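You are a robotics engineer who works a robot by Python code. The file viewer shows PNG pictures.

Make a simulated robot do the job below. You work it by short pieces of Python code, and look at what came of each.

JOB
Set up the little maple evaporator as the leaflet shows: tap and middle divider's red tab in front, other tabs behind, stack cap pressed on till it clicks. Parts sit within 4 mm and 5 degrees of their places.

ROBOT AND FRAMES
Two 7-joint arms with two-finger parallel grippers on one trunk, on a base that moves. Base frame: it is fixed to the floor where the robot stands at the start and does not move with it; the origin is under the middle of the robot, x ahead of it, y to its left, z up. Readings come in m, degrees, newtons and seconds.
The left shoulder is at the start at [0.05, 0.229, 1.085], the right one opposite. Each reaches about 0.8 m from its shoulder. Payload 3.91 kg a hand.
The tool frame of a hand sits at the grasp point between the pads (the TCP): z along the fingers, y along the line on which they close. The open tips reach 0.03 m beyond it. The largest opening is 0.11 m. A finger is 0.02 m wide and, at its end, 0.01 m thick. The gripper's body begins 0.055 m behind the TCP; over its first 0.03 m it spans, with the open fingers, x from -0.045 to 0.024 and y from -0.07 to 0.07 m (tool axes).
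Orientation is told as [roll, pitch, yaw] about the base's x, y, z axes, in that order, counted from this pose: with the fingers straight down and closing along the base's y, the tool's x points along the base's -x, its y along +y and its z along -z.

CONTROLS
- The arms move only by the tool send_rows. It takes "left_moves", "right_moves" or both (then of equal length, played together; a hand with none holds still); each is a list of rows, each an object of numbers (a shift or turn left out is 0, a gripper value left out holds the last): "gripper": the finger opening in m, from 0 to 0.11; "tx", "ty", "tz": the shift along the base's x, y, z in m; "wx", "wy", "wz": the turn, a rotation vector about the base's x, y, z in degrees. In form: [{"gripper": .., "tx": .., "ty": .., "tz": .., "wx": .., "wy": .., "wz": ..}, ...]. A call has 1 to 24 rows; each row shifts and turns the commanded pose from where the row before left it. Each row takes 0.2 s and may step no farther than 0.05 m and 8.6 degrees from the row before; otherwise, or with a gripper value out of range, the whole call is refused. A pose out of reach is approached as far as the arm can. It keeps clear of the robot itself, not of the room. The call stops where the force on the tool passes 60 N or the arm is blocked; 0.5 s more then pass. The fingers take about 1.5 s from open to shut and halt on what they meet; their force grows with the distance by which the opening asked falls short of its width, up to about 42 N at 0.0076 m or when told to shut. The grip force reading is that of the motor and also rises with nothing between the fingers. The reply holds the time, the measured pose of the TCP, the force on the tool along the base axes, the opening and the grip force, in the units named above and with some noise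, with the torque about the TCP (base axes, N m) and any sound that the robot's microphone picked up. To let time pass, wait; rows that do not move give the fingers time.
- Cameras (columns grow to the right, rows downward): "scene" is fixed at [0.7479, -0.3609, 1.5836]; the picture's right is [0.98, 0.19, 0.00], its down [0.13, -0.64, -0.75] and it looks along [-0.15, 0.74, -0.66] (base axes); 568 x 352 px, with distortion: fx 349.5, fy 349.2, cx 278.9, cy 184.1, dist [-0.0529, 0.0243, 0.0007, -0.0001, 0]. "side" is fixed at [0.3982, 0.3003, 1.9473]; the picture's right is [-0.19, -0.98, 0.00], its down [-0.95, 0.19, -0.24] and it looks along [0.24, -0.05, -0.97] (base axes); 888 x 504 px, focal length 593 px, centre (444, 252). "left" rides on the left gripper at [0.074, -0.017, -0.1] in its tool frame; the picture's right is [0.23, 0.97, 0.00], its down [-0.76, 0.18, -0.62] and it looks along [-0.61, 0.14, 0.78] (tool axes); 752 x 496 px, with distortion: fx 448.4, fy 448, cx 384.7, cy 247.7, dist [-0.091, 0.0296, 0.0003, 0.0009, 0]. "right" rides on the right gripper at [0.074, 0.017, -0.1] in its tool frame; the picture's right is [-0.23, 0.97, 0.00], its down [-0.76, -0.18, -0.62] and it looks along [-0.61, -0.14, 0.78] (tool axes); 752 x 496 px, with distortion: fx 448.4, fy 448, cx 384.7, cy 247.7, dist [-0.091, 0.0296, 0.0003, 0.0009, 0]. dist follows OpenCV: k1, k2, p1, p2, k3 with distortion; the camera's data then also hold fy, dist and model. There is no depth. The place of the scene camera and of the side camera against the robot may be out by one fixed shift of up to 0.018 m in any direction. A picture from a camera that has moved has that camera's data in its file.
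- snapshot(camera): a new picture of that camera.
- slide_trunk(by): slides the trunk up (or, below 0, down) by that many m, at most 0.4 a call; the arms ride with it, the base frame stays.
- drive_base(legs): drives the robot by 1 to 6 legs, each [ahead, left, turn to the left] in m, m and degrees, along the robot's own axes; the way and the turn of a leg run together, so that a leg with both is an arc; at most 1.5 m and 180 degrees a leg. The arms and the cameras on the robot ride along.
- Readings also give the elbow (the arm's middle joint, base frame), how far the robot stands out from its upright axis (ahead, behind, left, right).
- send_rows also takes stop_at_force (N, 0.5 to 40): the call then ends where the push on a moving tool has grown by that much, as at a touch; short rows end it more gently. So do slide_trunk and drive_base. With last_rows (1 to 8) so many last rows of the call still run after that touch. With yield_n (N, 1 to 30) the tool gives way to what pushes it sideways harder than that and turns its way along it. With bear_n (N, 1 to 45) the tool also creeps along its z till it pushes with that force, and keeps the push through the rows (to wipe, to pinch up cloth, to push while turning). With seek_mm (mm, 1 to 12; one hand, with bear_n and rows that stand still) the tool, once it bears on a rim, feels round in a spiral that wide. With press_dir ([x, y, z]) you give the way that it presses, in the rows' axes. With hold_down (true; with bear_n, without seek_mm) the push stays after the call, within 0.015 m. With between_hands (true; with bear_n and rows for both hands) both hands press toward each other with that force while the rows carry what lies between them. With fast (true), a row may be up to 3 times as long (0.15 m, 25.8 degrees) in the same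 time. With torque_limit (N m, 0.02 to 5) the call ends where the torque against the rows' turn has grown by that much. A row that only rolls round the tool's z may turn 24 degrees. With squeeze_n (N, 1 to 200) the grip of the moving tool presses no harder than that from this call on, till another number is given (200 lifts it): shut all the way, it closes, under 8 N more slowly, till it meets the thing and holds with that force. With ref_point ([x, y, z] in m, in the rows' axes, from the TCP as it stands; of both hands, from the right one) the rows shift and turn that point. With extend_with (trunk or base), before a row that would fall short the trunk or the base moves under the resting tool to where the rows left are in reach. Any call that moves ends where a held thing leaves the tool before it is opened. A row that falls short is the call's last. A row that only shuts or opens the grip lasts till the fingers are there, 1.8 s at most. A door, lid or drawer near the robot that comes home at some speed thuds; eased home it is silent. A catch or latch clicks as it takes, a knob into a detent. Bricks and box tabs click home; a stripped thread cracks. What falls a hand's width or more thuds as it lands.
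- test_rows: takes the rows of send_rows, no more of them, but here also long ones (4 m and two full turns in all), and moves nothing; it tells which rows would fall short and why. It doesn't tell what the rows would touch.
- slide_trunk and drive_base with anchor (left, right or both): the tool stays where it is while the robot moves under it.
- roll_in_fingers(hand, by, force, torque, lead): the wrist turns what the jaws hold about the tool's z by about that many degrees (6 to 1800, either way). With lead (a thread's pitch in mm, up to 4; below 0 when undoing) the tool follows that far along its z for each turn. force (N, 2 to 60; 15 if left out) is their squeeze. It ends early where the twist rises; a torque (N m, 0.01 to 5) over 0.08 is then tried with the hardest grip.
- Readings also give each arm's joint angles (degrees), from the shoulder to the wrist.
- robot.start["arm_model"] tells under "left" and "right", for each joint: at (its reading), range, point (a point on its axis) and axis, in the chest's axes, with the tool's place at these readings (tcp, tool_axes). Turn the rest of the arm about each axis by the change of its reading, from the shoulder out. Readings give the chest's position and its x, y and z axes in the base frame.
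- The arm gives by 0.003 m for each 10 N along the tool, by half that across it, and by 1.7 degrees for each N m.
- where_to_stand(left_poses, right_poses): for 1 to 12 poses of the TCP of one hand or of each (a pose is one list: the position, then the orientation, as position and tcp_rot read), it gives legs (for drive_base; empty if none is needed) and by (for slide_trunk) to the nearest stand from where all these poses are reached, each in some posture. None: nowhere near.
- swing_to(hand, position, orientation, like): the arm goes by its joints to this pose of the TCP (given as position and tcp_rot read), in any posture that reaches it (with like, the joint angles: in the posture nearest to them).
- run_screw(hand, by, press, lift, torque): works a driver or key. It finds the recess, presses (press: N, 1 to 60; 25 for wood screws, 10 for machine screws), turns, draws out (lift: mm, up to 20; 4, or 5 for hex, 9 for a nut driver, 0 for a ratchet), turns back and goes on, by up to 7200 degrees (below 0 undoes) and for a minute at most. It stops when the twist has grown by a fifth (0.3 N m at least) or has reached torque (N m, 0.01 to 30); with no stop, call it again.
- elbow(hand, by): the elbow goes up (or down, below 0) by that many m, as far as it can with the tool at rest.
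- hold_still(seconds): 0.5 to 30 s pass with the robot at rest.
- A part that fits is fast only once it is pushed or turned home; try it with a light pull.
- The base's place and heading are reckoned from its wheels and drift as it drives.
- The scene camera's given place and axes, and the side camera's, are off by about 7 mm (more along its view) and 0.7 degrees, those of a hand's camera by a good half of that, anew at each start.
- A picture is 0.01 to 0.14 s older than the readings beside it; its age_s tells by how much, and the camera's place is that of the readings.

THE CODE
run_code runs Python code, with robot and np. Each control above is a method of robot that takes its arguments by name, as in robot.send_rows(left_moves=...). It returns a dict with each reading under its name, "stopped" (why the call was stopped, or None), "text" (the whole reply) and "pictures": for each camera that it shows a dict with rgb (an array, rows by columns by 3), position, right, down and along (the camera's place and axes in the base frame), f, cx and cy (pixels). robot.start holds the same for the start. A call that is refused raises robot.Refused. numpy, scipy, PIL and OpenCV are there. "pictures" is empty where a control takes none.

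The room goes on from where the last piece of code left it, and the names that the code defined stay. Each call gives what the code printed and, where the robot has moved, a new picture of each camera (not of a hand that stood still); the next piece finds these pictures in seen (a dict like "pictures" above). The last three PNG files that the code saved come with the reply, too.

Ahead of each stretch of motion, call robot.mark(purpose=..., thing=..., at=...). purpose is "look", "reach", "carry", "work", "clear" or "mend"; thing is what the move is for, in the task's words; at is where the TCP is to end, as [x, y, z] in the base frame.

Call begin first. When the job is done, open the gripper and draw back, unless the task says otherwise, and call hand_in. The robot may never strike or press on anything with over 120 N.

Request:
begin()

```text
The code runs in /workdir/runs/start0.
clock: 0.0
left_position: [0.3718, 0.1888, 1.0829]
left_tcp_rot: [-0.1, 0.0, 0.0]
left_wrist_force: [0.2, 0.5, -0.1]
left_moment: [0.01, 0.02, -0.01]
left_finger_gap: 0.1101
left_finger_force: 0.1
left_joint angles: [101.8, 45.9, -67.1, 111.9, 111.0, -115.2, 72.5]
left_elbow: [0.2733, 0.4395, 1.138]
right_position: [0.3353, -0.1079, 1.1319]
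right_tcp_rot: [0.0, 0.0, -0.1]
right_wrist_force: [0.2, -0.1, 0.7]
right_moment: [0.0, -0.01, -0.03]
right_finger_gap: 0.1099
right_finger_force: 0.0
right_joint angles: [110.0, 31.2, -66.1, 108.0, -60.4, 115.2, -92.7]
right_elbow: [0.309, -0.3756, 1.1881]
trunk travel left (down, up): [-0.305, 0.198]
robot x, y, heading: [-0.0001, -0.0015, 0.3]
stands out: [0.416, 0.295, 0.507, 0.441]
chest position: [-0.0003, -0.0014, 1.0836]
chest axes: [[1.0, 0.0, 0.0], [0.0, 1.0, 0.0], [0.0, 0.0, 1.0]]
at 0 s; pictures: scene, right, left, side
```

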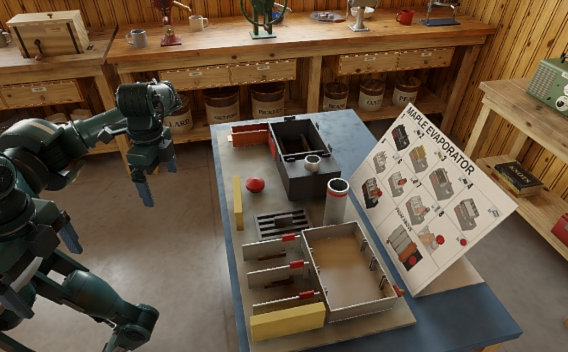

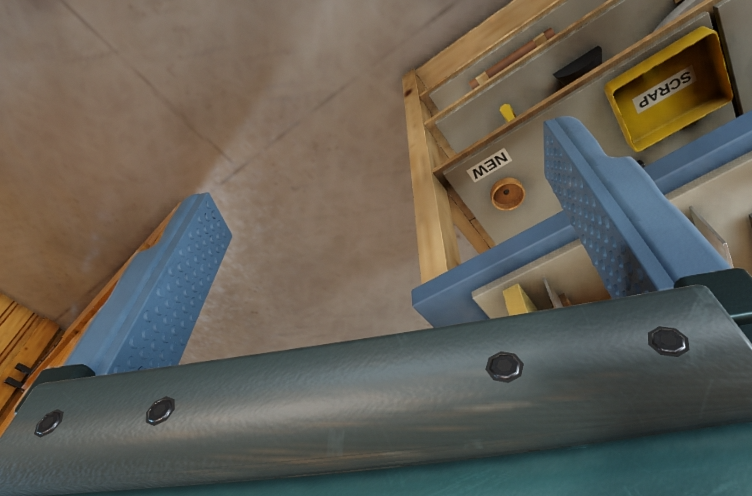

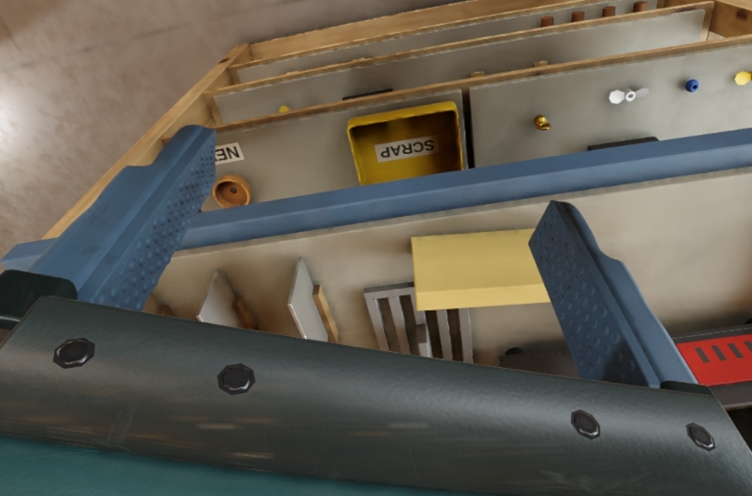

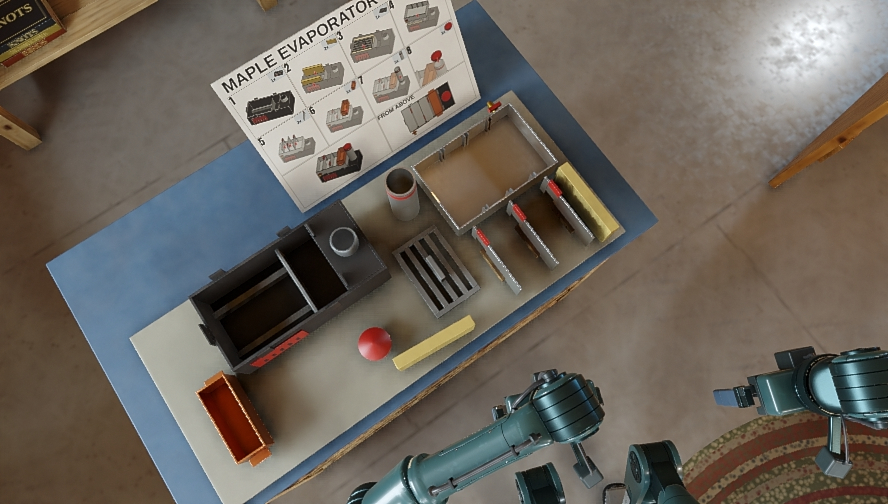

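```python
from PIL import Image
import cv2
print(robot.start.keys())
for k,v in robot.start['pictures'].items():
    print(k,{a:(b if a!='rgb' else b.shape) for a,b in v.items()})
print(robot.start['arm_model'])
def crop(img,box,s,name):
    im=Image.fromarray(img).crop(box)
    im=im.resize((int(im.width*s),int(im.height*s)),Image.LANCZOS); im.save(name)
P=robot.start['pictures']
crop(P['side']['rgb'],(200,0,500,220),5,'a.png')
crop(P['scene']['rgb'],(340,90,530,310),6,'b.png')
crop(P['side']['rgb'],(170,70,640,490),3,'c.png')
```

```text
dict_keys(['stopped', 'text', 'clock', 'left_position', 'left_tcp_rot', 'left_wrist_force', 'left_moment', 'left_finger_gap', 'left_finger_force', 'left_joint angles', 'left_elbow', 'right_position', 'right_tcp_rot', 'right_wrist_force', 'right_moment', 'right_finger_gap', 'right_finger_force', 'right_joint angles', 'right_elbow', 'trunk travel left (down, up)', 'robot x, y, heading', 'stands out', 'chest position', 'chest axes', 'pictures', 'arm_model'])
scene {'position': array([ 0.7479, -0.3609,  1.5836]), 'right': array([0.9811, 0.1936, 0.    ]), 'down': array([ 0.1269, -0.6434, -0.7549]), 'along': array([-0.1461,  0.7407, -0.6558]), 'f': 349.5, 'cx': 278.9, 'cy': 184.1, 'fy': 349.2, 'dist': array([-0.0529,  0.0243,  0.0007, -0.0001,  0.    ]), 'model': 'radial', 'age_s': 0.098, 'rgb': (352, 568, 3)}
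right {'position': array([ 0.2613, -0.09  ,  1.2331]), 'right': array([ 0.2272,  0.9739, -0.0012]), 'down': array([ 0.7616, -0.177 ,  0.6234]), 'along': array([ 0.6069, -0.1425, -0.7819]), 'f': 448.4, 'cx': 384.7, 'cy': 247.7, 'fy': 448.0, 'dist': array([-0.091 ,  0.0296,  0.0003,  0.0009,  0.    ]), 'model': 'radial', 'age_s': 0.079, 'rgb': (496, 752, 3)}
left {'position': array([0.2974, 0.1714, 1.1834]), 'right': array([-2.279e-01,  9.736e-01, -4.000e-04]), 'down': array([0.762 , 0.1786, 0.6224]), 'along': array([ 0.6062,  0.1415, -0.7826]), 'f': 448.4, 'cx': 384.7, 'cy': 247.7, 'fy': 448.0, 'dist': array([-0.091 ,  0.0296,  0.0003,  0.0009,  0.    ]), 'model': 'radial', 'age_s': 0.106, 'rgb': (496, 752, 3)}
side {'position': array([0.3982, 0.3003, 1.9473]), 'right': array([-0.1944, -0.9809,  0.    ]), 'down': array([-0.9521,  0.1887, -0.2405]), 'along': array([ 0.2359, -0.0467, -0.9707]), 'f': 592.6, 'cx': 444.0, 'cy': 252.0, 'age_s': 0.093, 'rgb': (504, 888, 3)}
{'left': {'at': [101.79, 45.9, -67.12, 111.94, 111.03, -115.17, 72.5], 'range': [[-66.0, 170.0], [-23.0, 147.0], [-147.0, 147.0], [2.0, 144.0], [-164.0, 164.0], [-115.0, 115.0], [-172.0, 172.0]], 'point': [[0.05, 0.1646, 0.0], [0.05, 0.229, 0.0], [0.1134, 0.2958, 0.0132], [0.2725, 0.4388, 0.0544], [0.3156, 0.3645, 0.1017], [0.3712, 0.1884, 0.1885], [0.3712, 0.1884, 0.1335]], 'axis': [[0.0, -1.0, 0.0], [-0.2043, 0.0, 0.9789], [-0.6812, -0.7182, -0.1422], [0.4616, -0.2706, -0.8448], [-0.2726, 0.863, -0.4253], [-0.9536, -0.3011, 0.0002], [0.0002, 0.0002, 1.0]], 'slides': [False, False, False, False, False, False, False], 'tcp': [0.3712, 0.1884, -0.0015], 'tool_axes': [[-1.0, -0.0004, 0.0002], [-0.0004, 1.0, -0.0002], [-0.0002, -0.0002, -1.0]]}, 'right': {'at': [110.03, 31.25, -66.13, 108.01, -60.44, 115.16, -92.72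], 'range': [[-66.0, 170.0], [-23.0, 147.0], [-147.0, 147.0], [2.0, 144.0], [-164.0, 164.0], [-115.0, 115.0], [-172.0, 172.0]], 'point': [[0.05, -0.1646, 0.0], [0.05, -0.229, 0.0], [0.1247, -0.2772, 0.0272], [0.3051, -0.3742, 0.1016], [0.3265, -0.2924, 0.1514], [0.3354, -0.108, 0.2382], [0.3354, -0.108, 0.1832]], 'axis': [[0.0, -1.0, 0.0], [0.3425, 0.0, -0.9395], [0.8032, -0.5188, 0.2928], [-0.5104, -0.3459, 0.7873], [0.0438, 0.9039, 0.4255], [-0.9988, 0.0483, 0.0002], [-0.0002, 0.0004, -1.0]], 'slides': [False, False, False, False, False, False, False], 'tcp': [0.3354, -0.108, 0.0482], 'tool_axes': [[-1.0, 0.0009, 0.0002], [0.0009, 1.0, 0.0004], [-0.0002, 0.0004, -1.0]]}}
at 0 s; pictures: a.png, b.png, c.png
```

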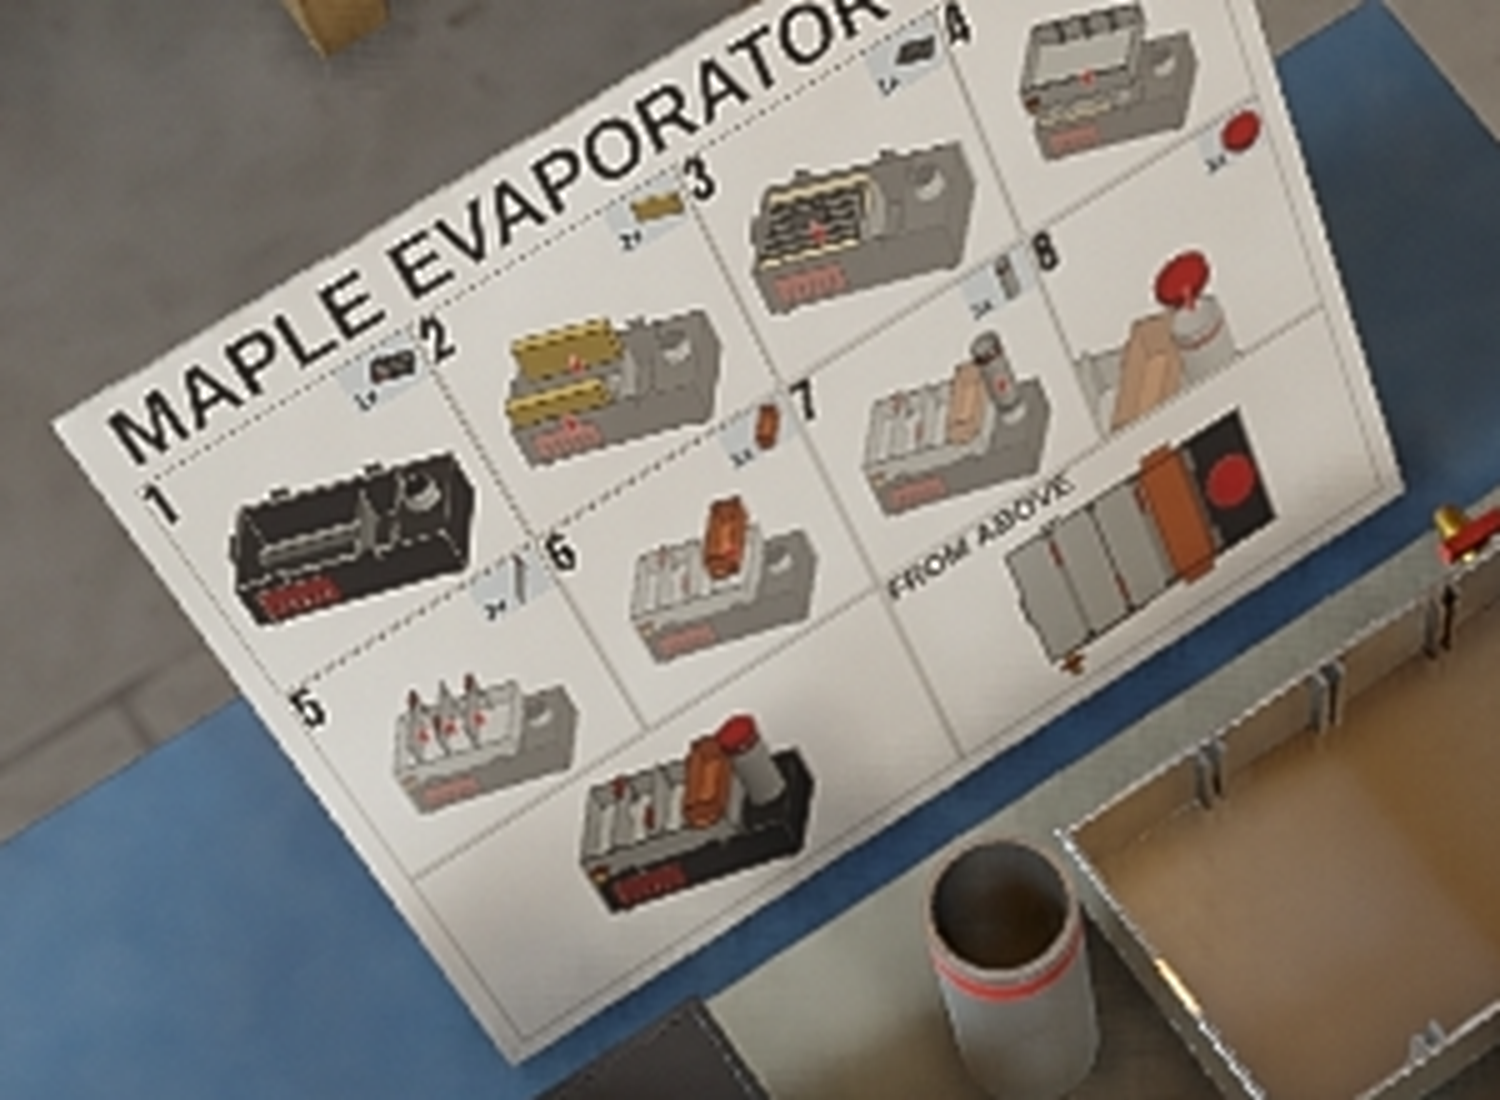

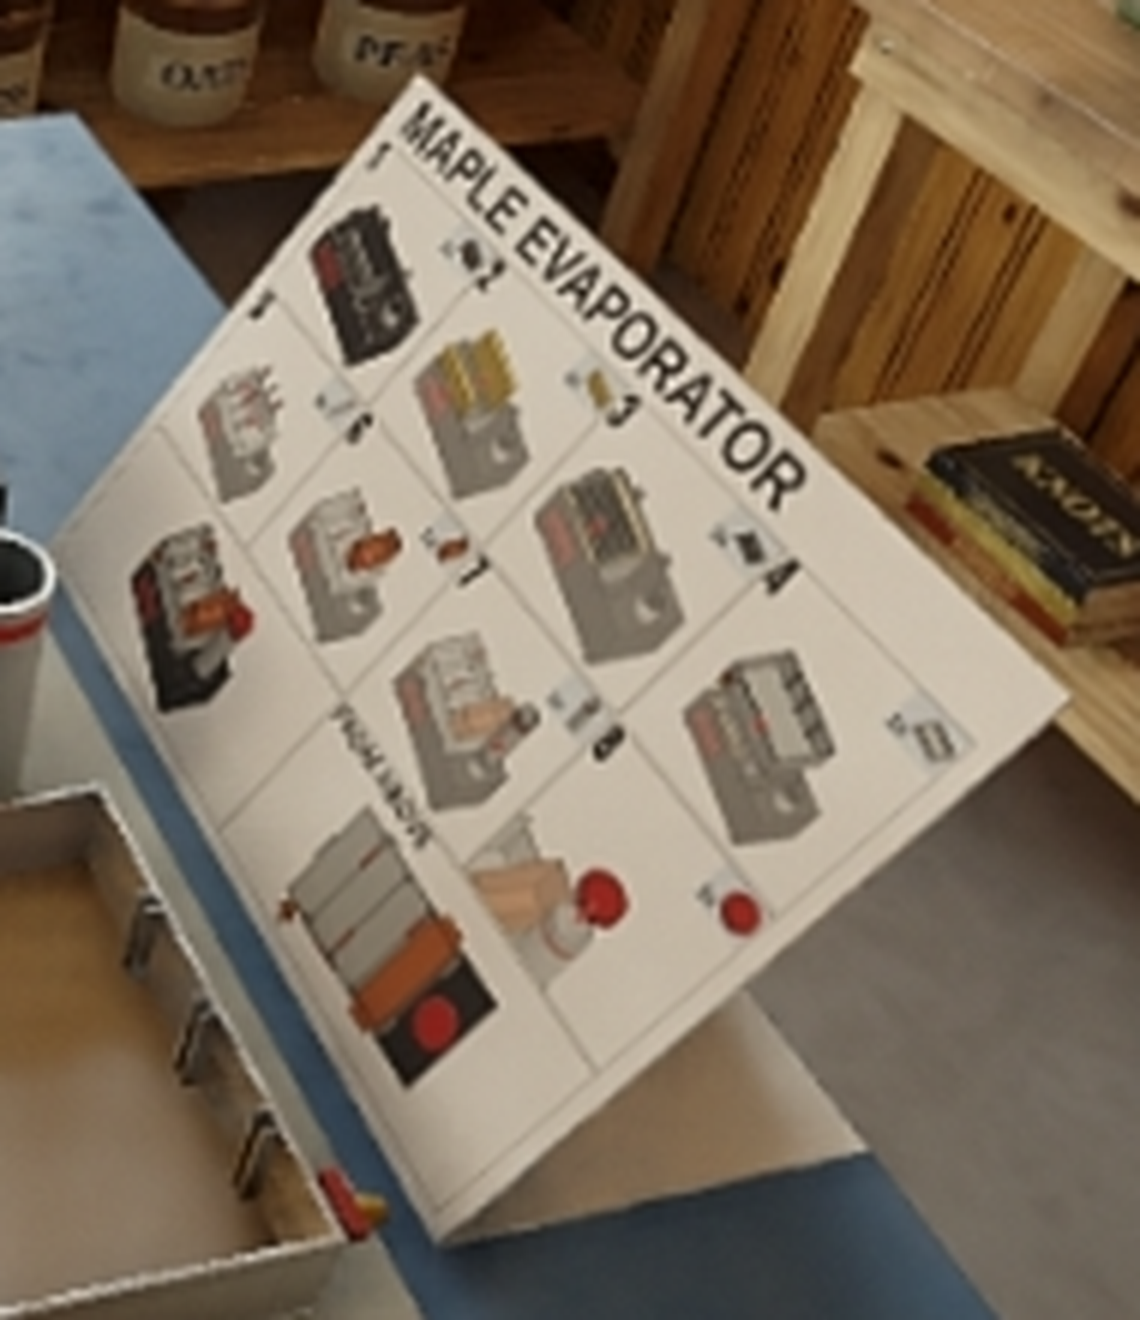

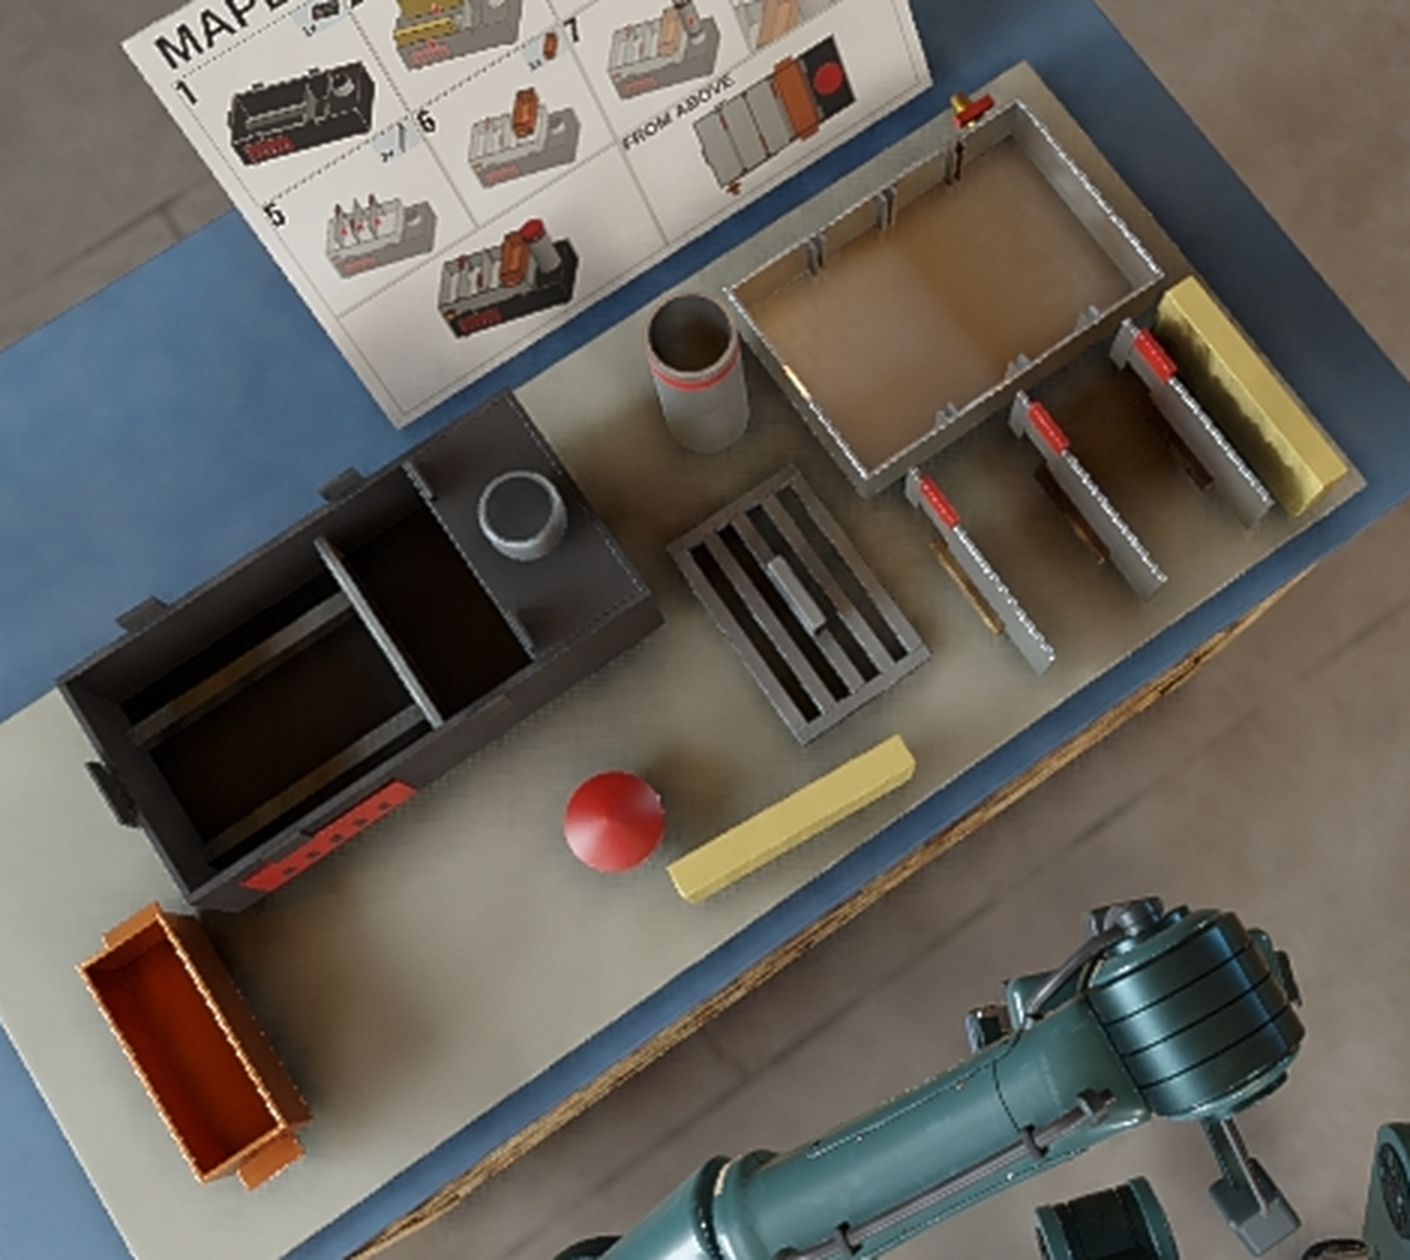

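```python
def avgsnap(cam,n=8):
    L=[]
    for i in range(n):
        r=robot.snapshot(camera=cam); p=r['pictures'][cam]; L.append(p['rgb'].astype(np.float32))
    q=dict(p); q['rgb']=np.clip(np.mean(L,0)+.5,0,255).astype(np.uint8); q['all']=L
    return q
S0=avgsnap('side',10); C0=avgsnap('scene',10)
print(np.std(S0['all'],0).mean(), np.std(C0['all'],0).mean())
# rectify leaflet
def rect(img,pts,W,H,name):
    M=cv2.getPerspectiveTransform(np.float32(pts),np.float32([[0,0],[W,0],[W,H],[0,H]]))
    Image.fromarray(cv2.warpPerspective(img,M,(W,H),flags=cv2.INTER_LANCZOS4)).save(name)
crop(S0['rgb'],(230,20,400,130),9,'a.png')
crop(S0['rgb'],(270,95,400,195),11,'b.png')
crop(S0['rgb'],(360,0,480,145),10,'c.png')
```

```text
0.70916665 0.7025519
at 0 s; pictures: a.png, b.png, c.png
```

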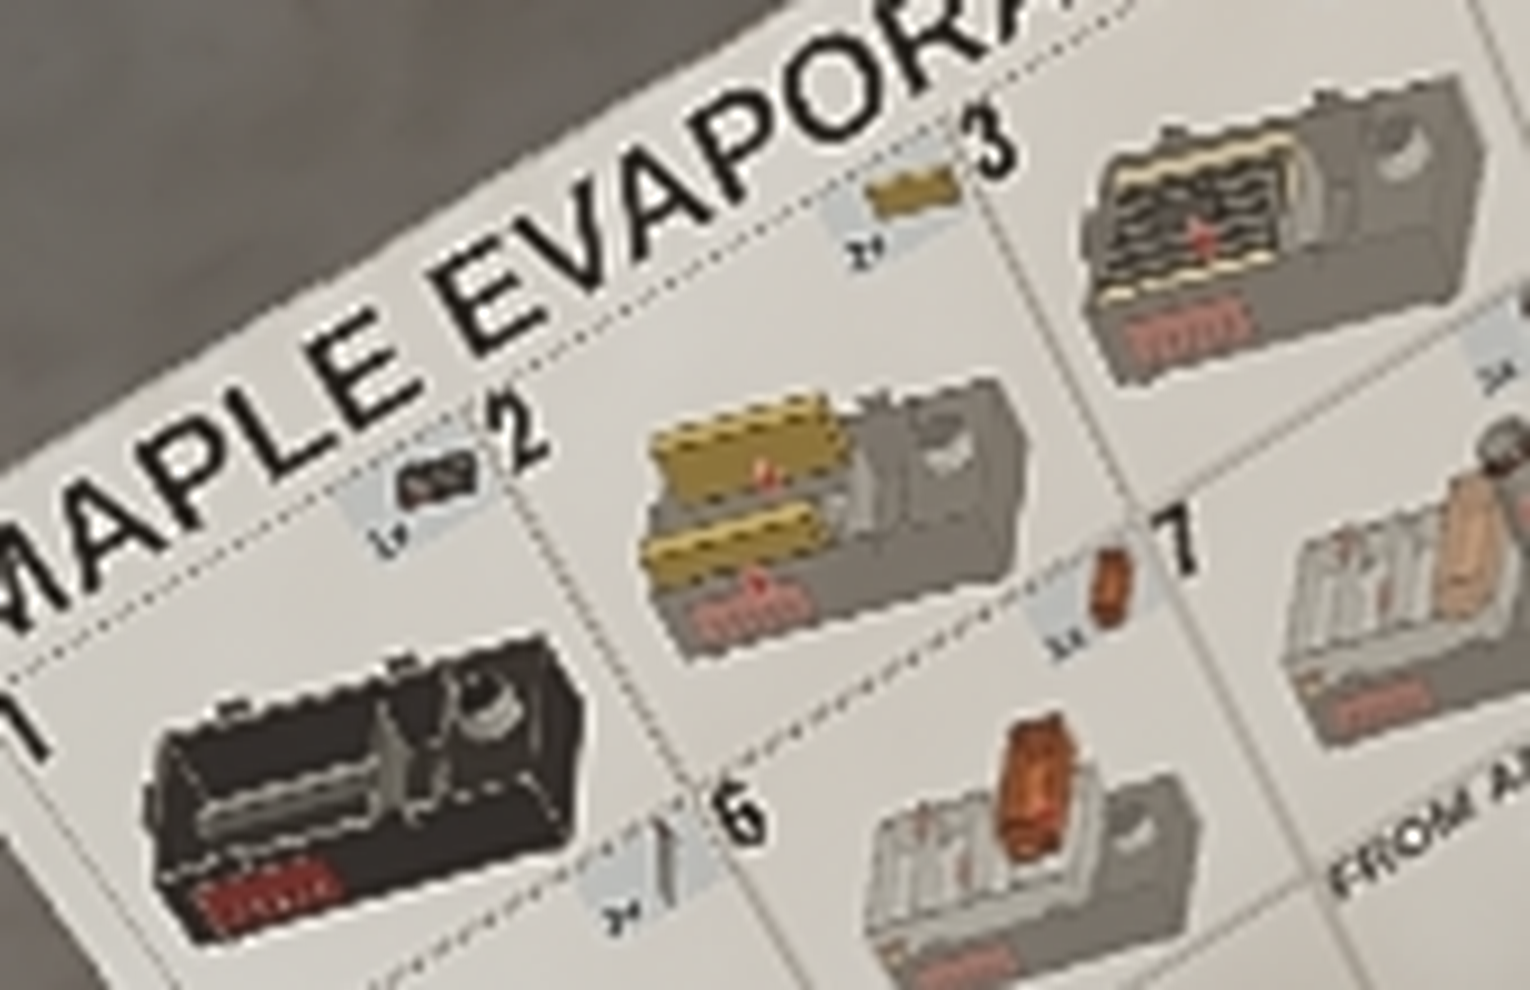

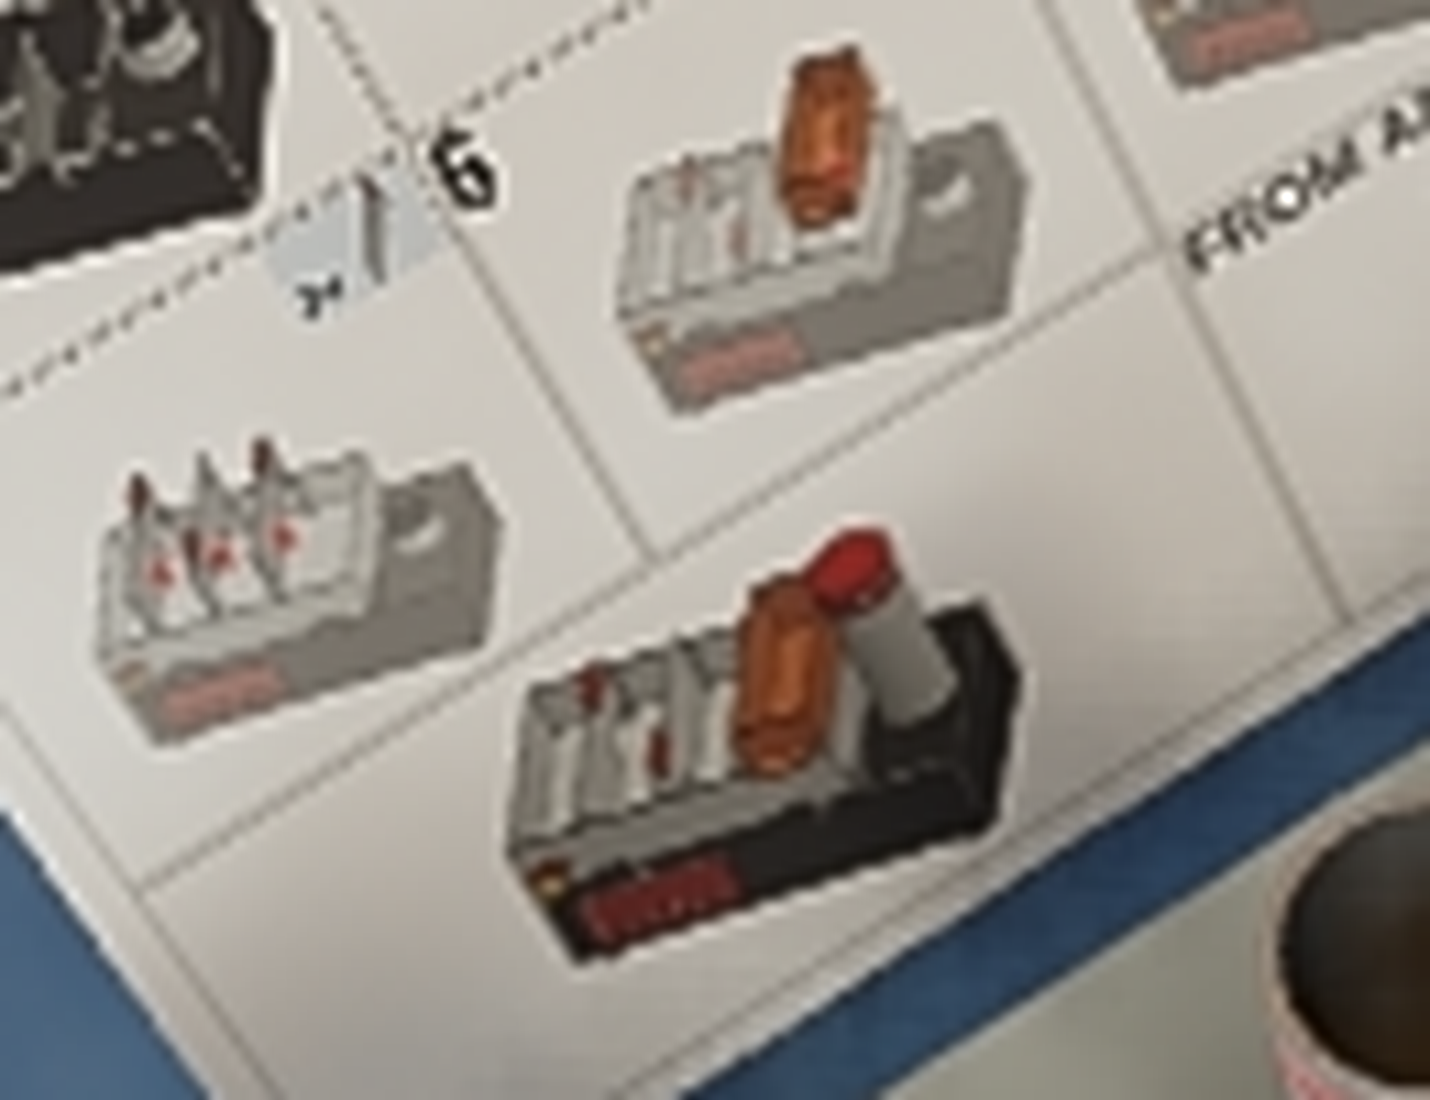

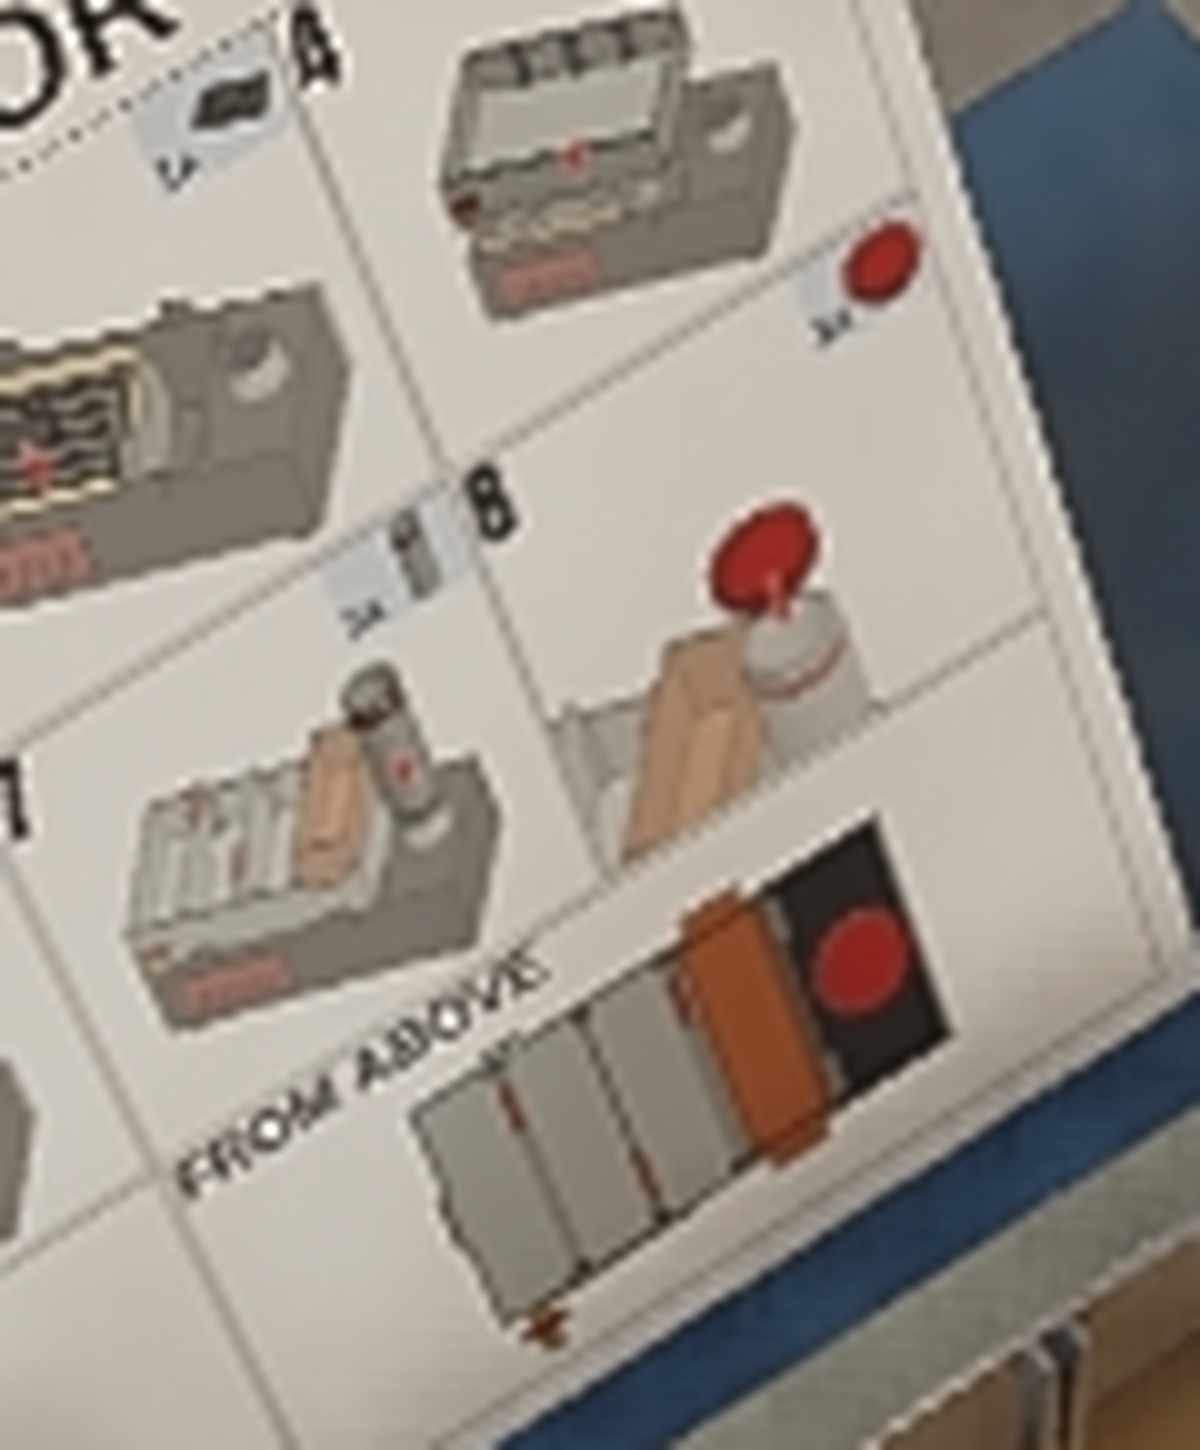

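```python
from PIL import ImageDraw
def gcrop(img,box,s,name,step=10,marks=None,gamma=1.0,lines=None):
    a=img
    if gamma!=1: a=(255*(img/255.)**gamma).astype(np.uint8)
    im=Image.fromarray(a).crop(box)
    im=im.resize((int(im.width*s),int(im.height*s)),Image.BICUBIC)
    d=ImageDraw.Draw(im)
    f=lambda u,v:((u+.5-box[0])*s,(v+.5-box[1])*s)
    for u in range((box[0]//step+1)*step,box[2],step):
        x,_=f(u,0); d.line([x,0,x,8],fill=(0,255,255)); d.text((x-8,10),str(u),fill=(0,255,255))
    for v in range((box[1]//step+1)*step,box[3],step):
        _,y=f(0,v); d.line([0,y,8,y],fill=(0,255,255)); d.text((10,y-5),str(v),fill=(0,255,255))
    for m in (marks if marks is not None else []):
        x,y=f(*m); d.ellipse([x-3,y-3,x+3,y+3],outline=(0,255,0))
    for l in (lines or []):
        d.line([f(*p) for p in l],fill=(0,255,0),width=1)
    im.save(name)
gcrop(C0['rgb'],(220,105,360,235),10,'a.png',gamma=.7)
gcrop(C0['rgb'],(230,195,420,352),8,'b.png',gamma=.8)
gcrop(S0['rgb'],(180,190,400,390),7,'c.png',gamma=.55)
```

```text
at 0 s; pictures: a.png, b.png, c.png
```

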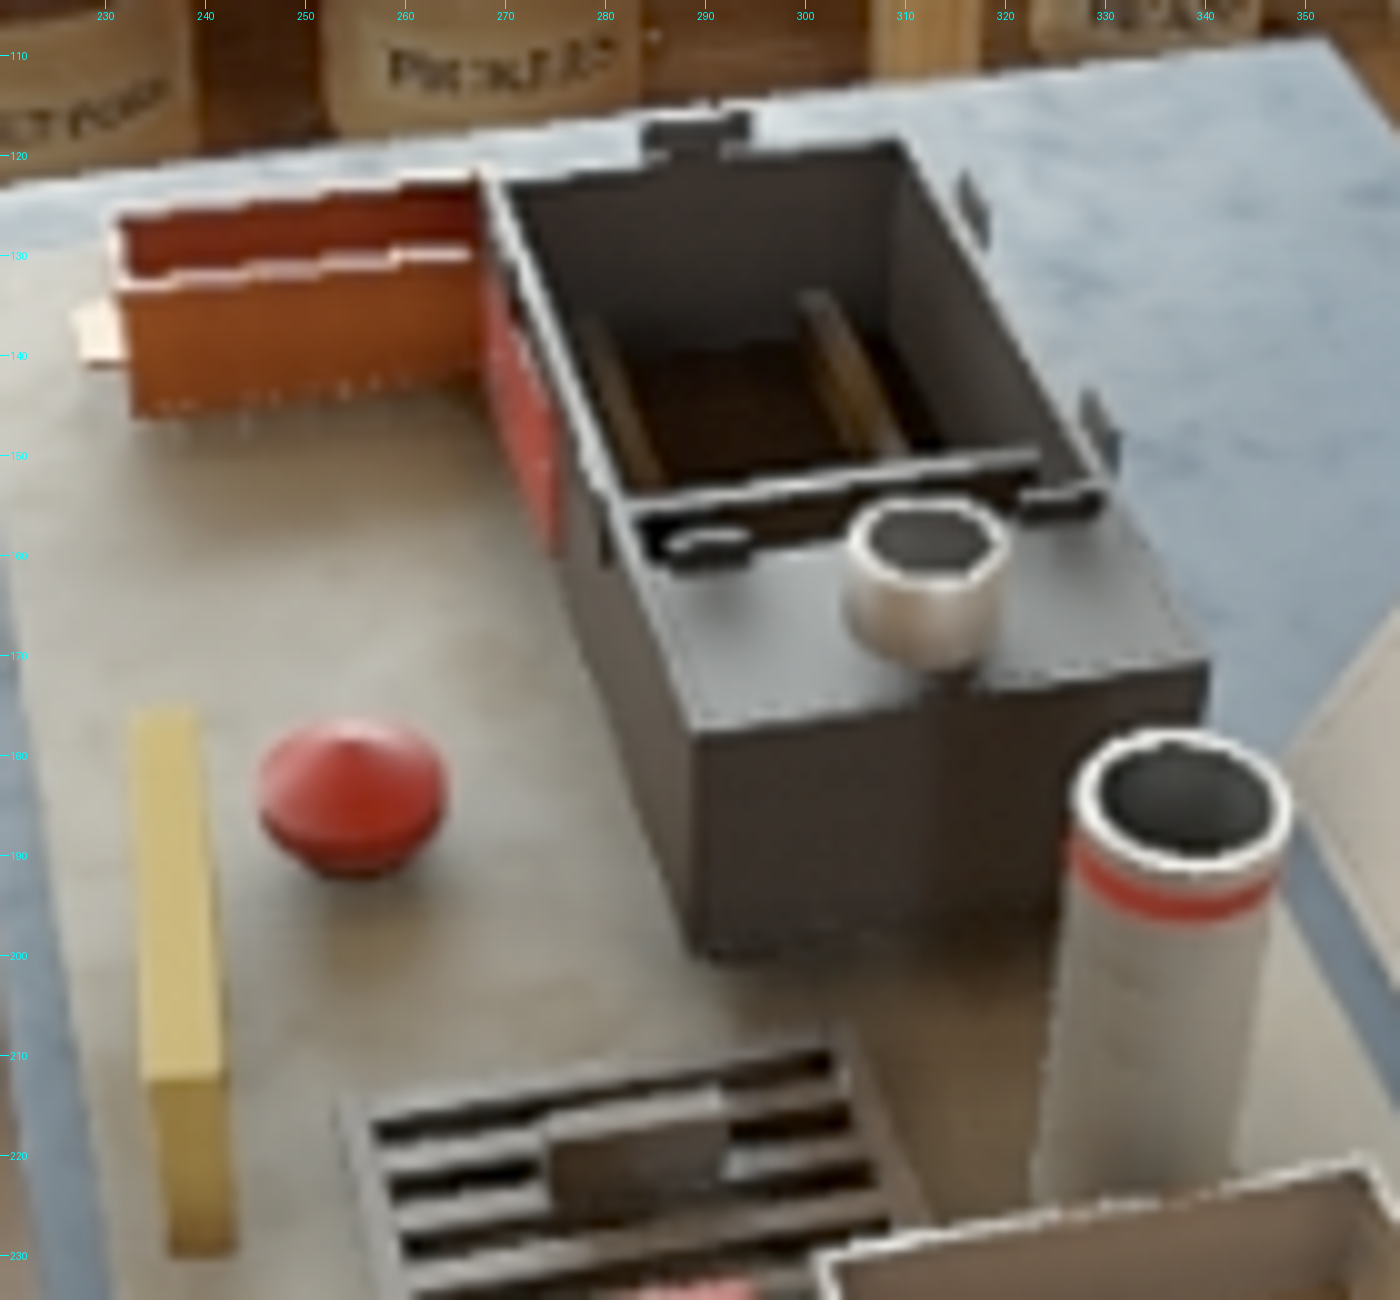

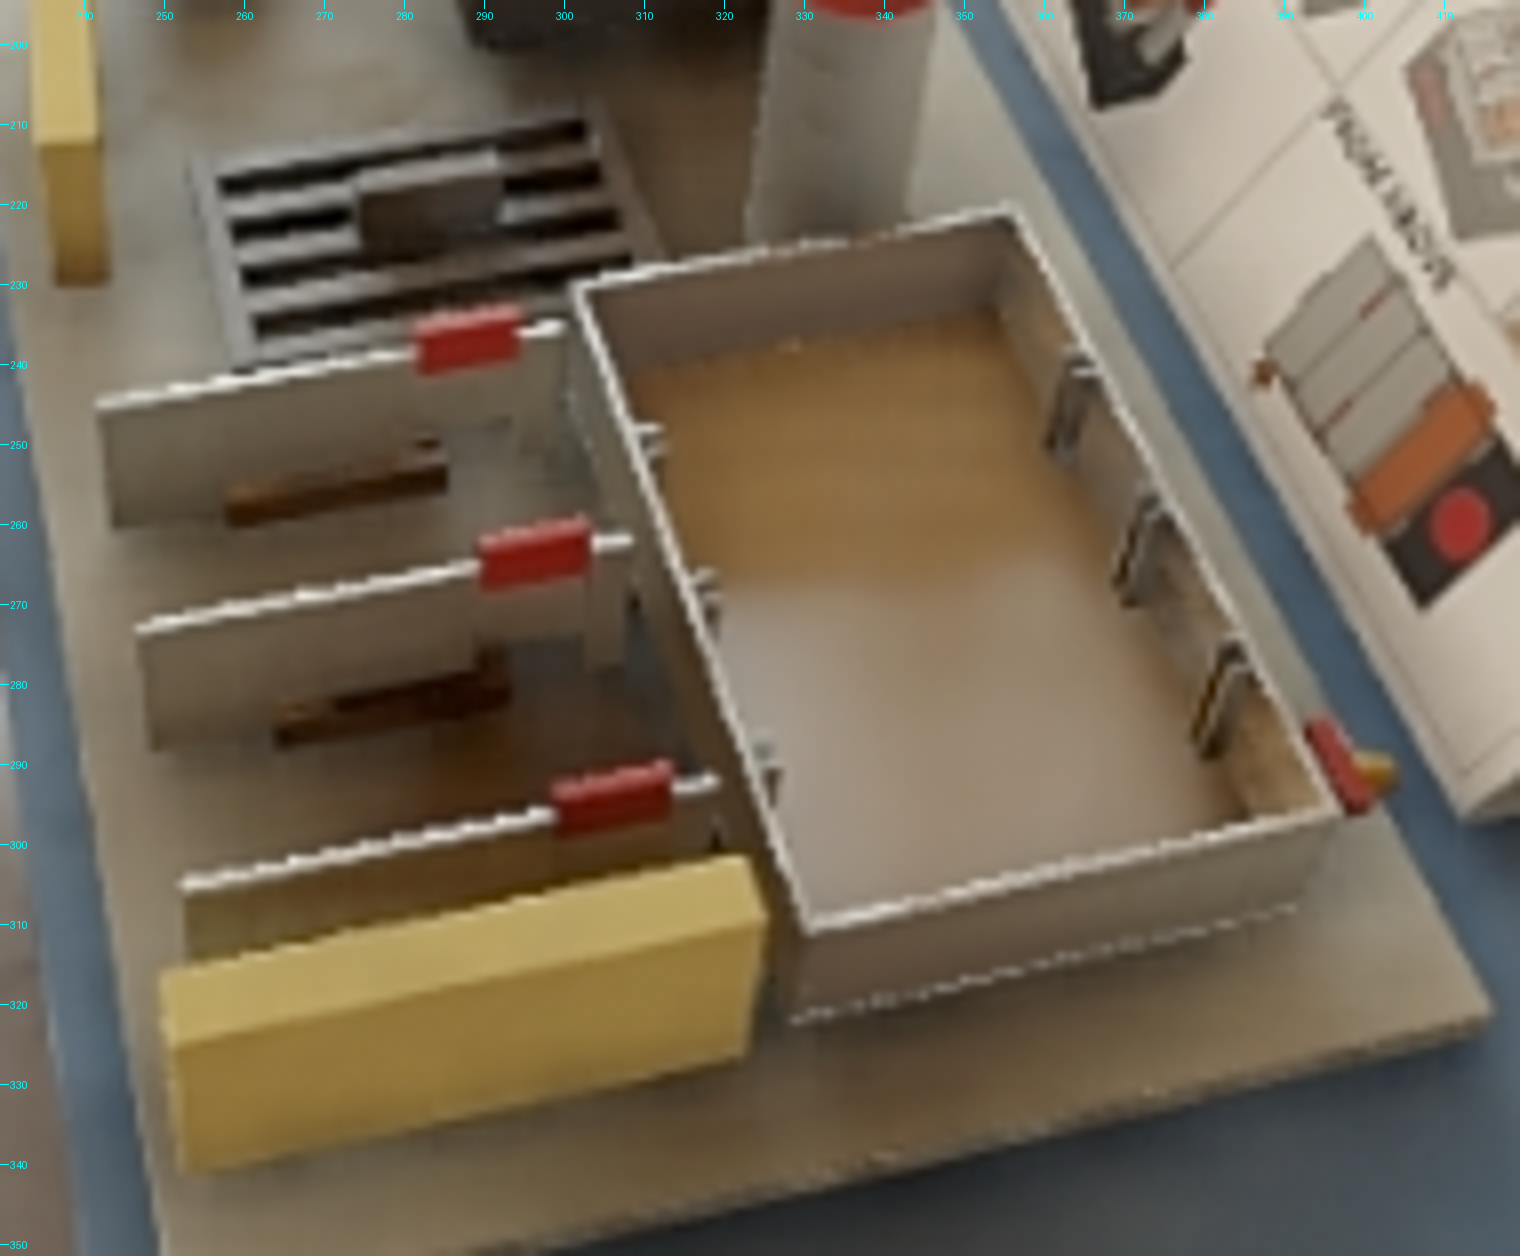

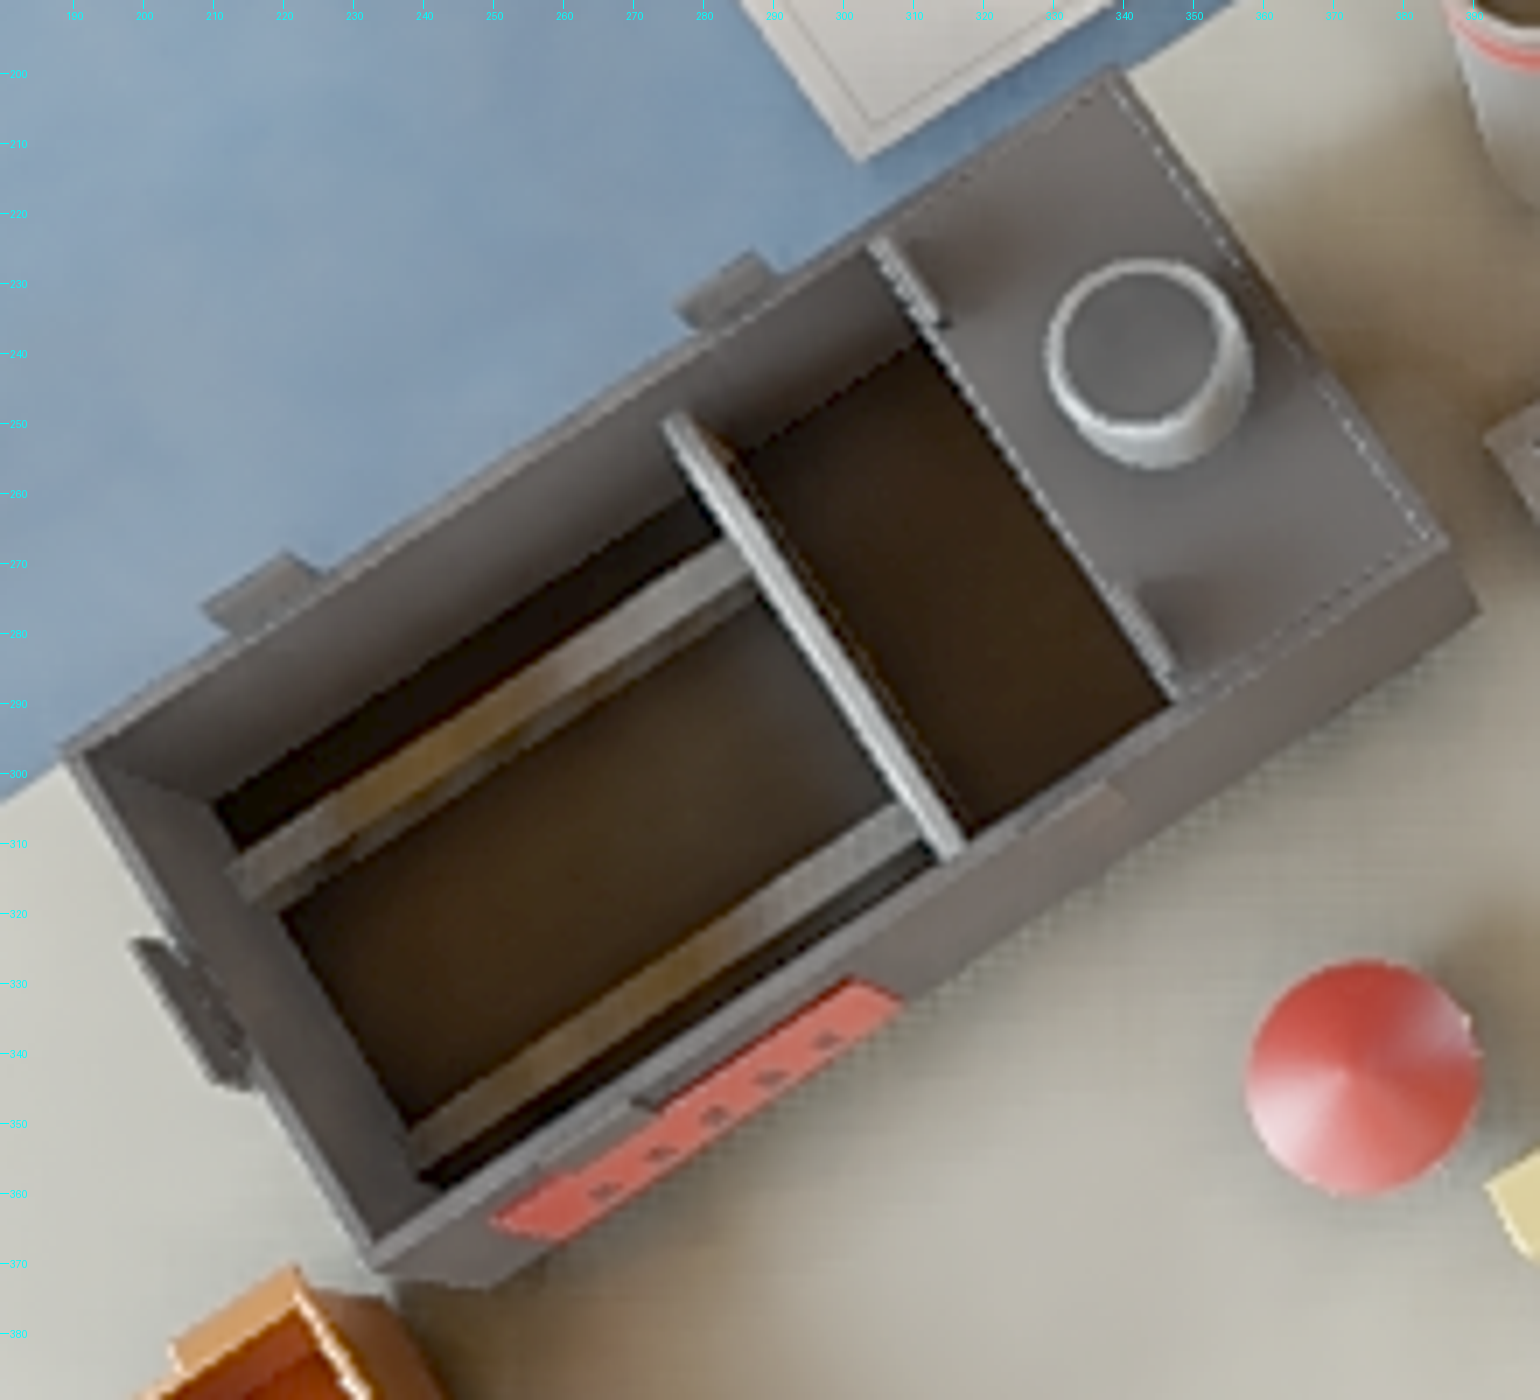

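```python
gcrop(S0['rgb'],(375,80,575,250),7.5,'a.png',gamma=.8)
gcrop(S0['rgb'],(455,150,635,305),8.5,'b.png',gamma=.8)
gcrop(S0['rgb'],(345,215,500,380),9,'c.png',gamma=.8)
```

```text
at 0 s; pictures: a.png, b.png, c.png
```

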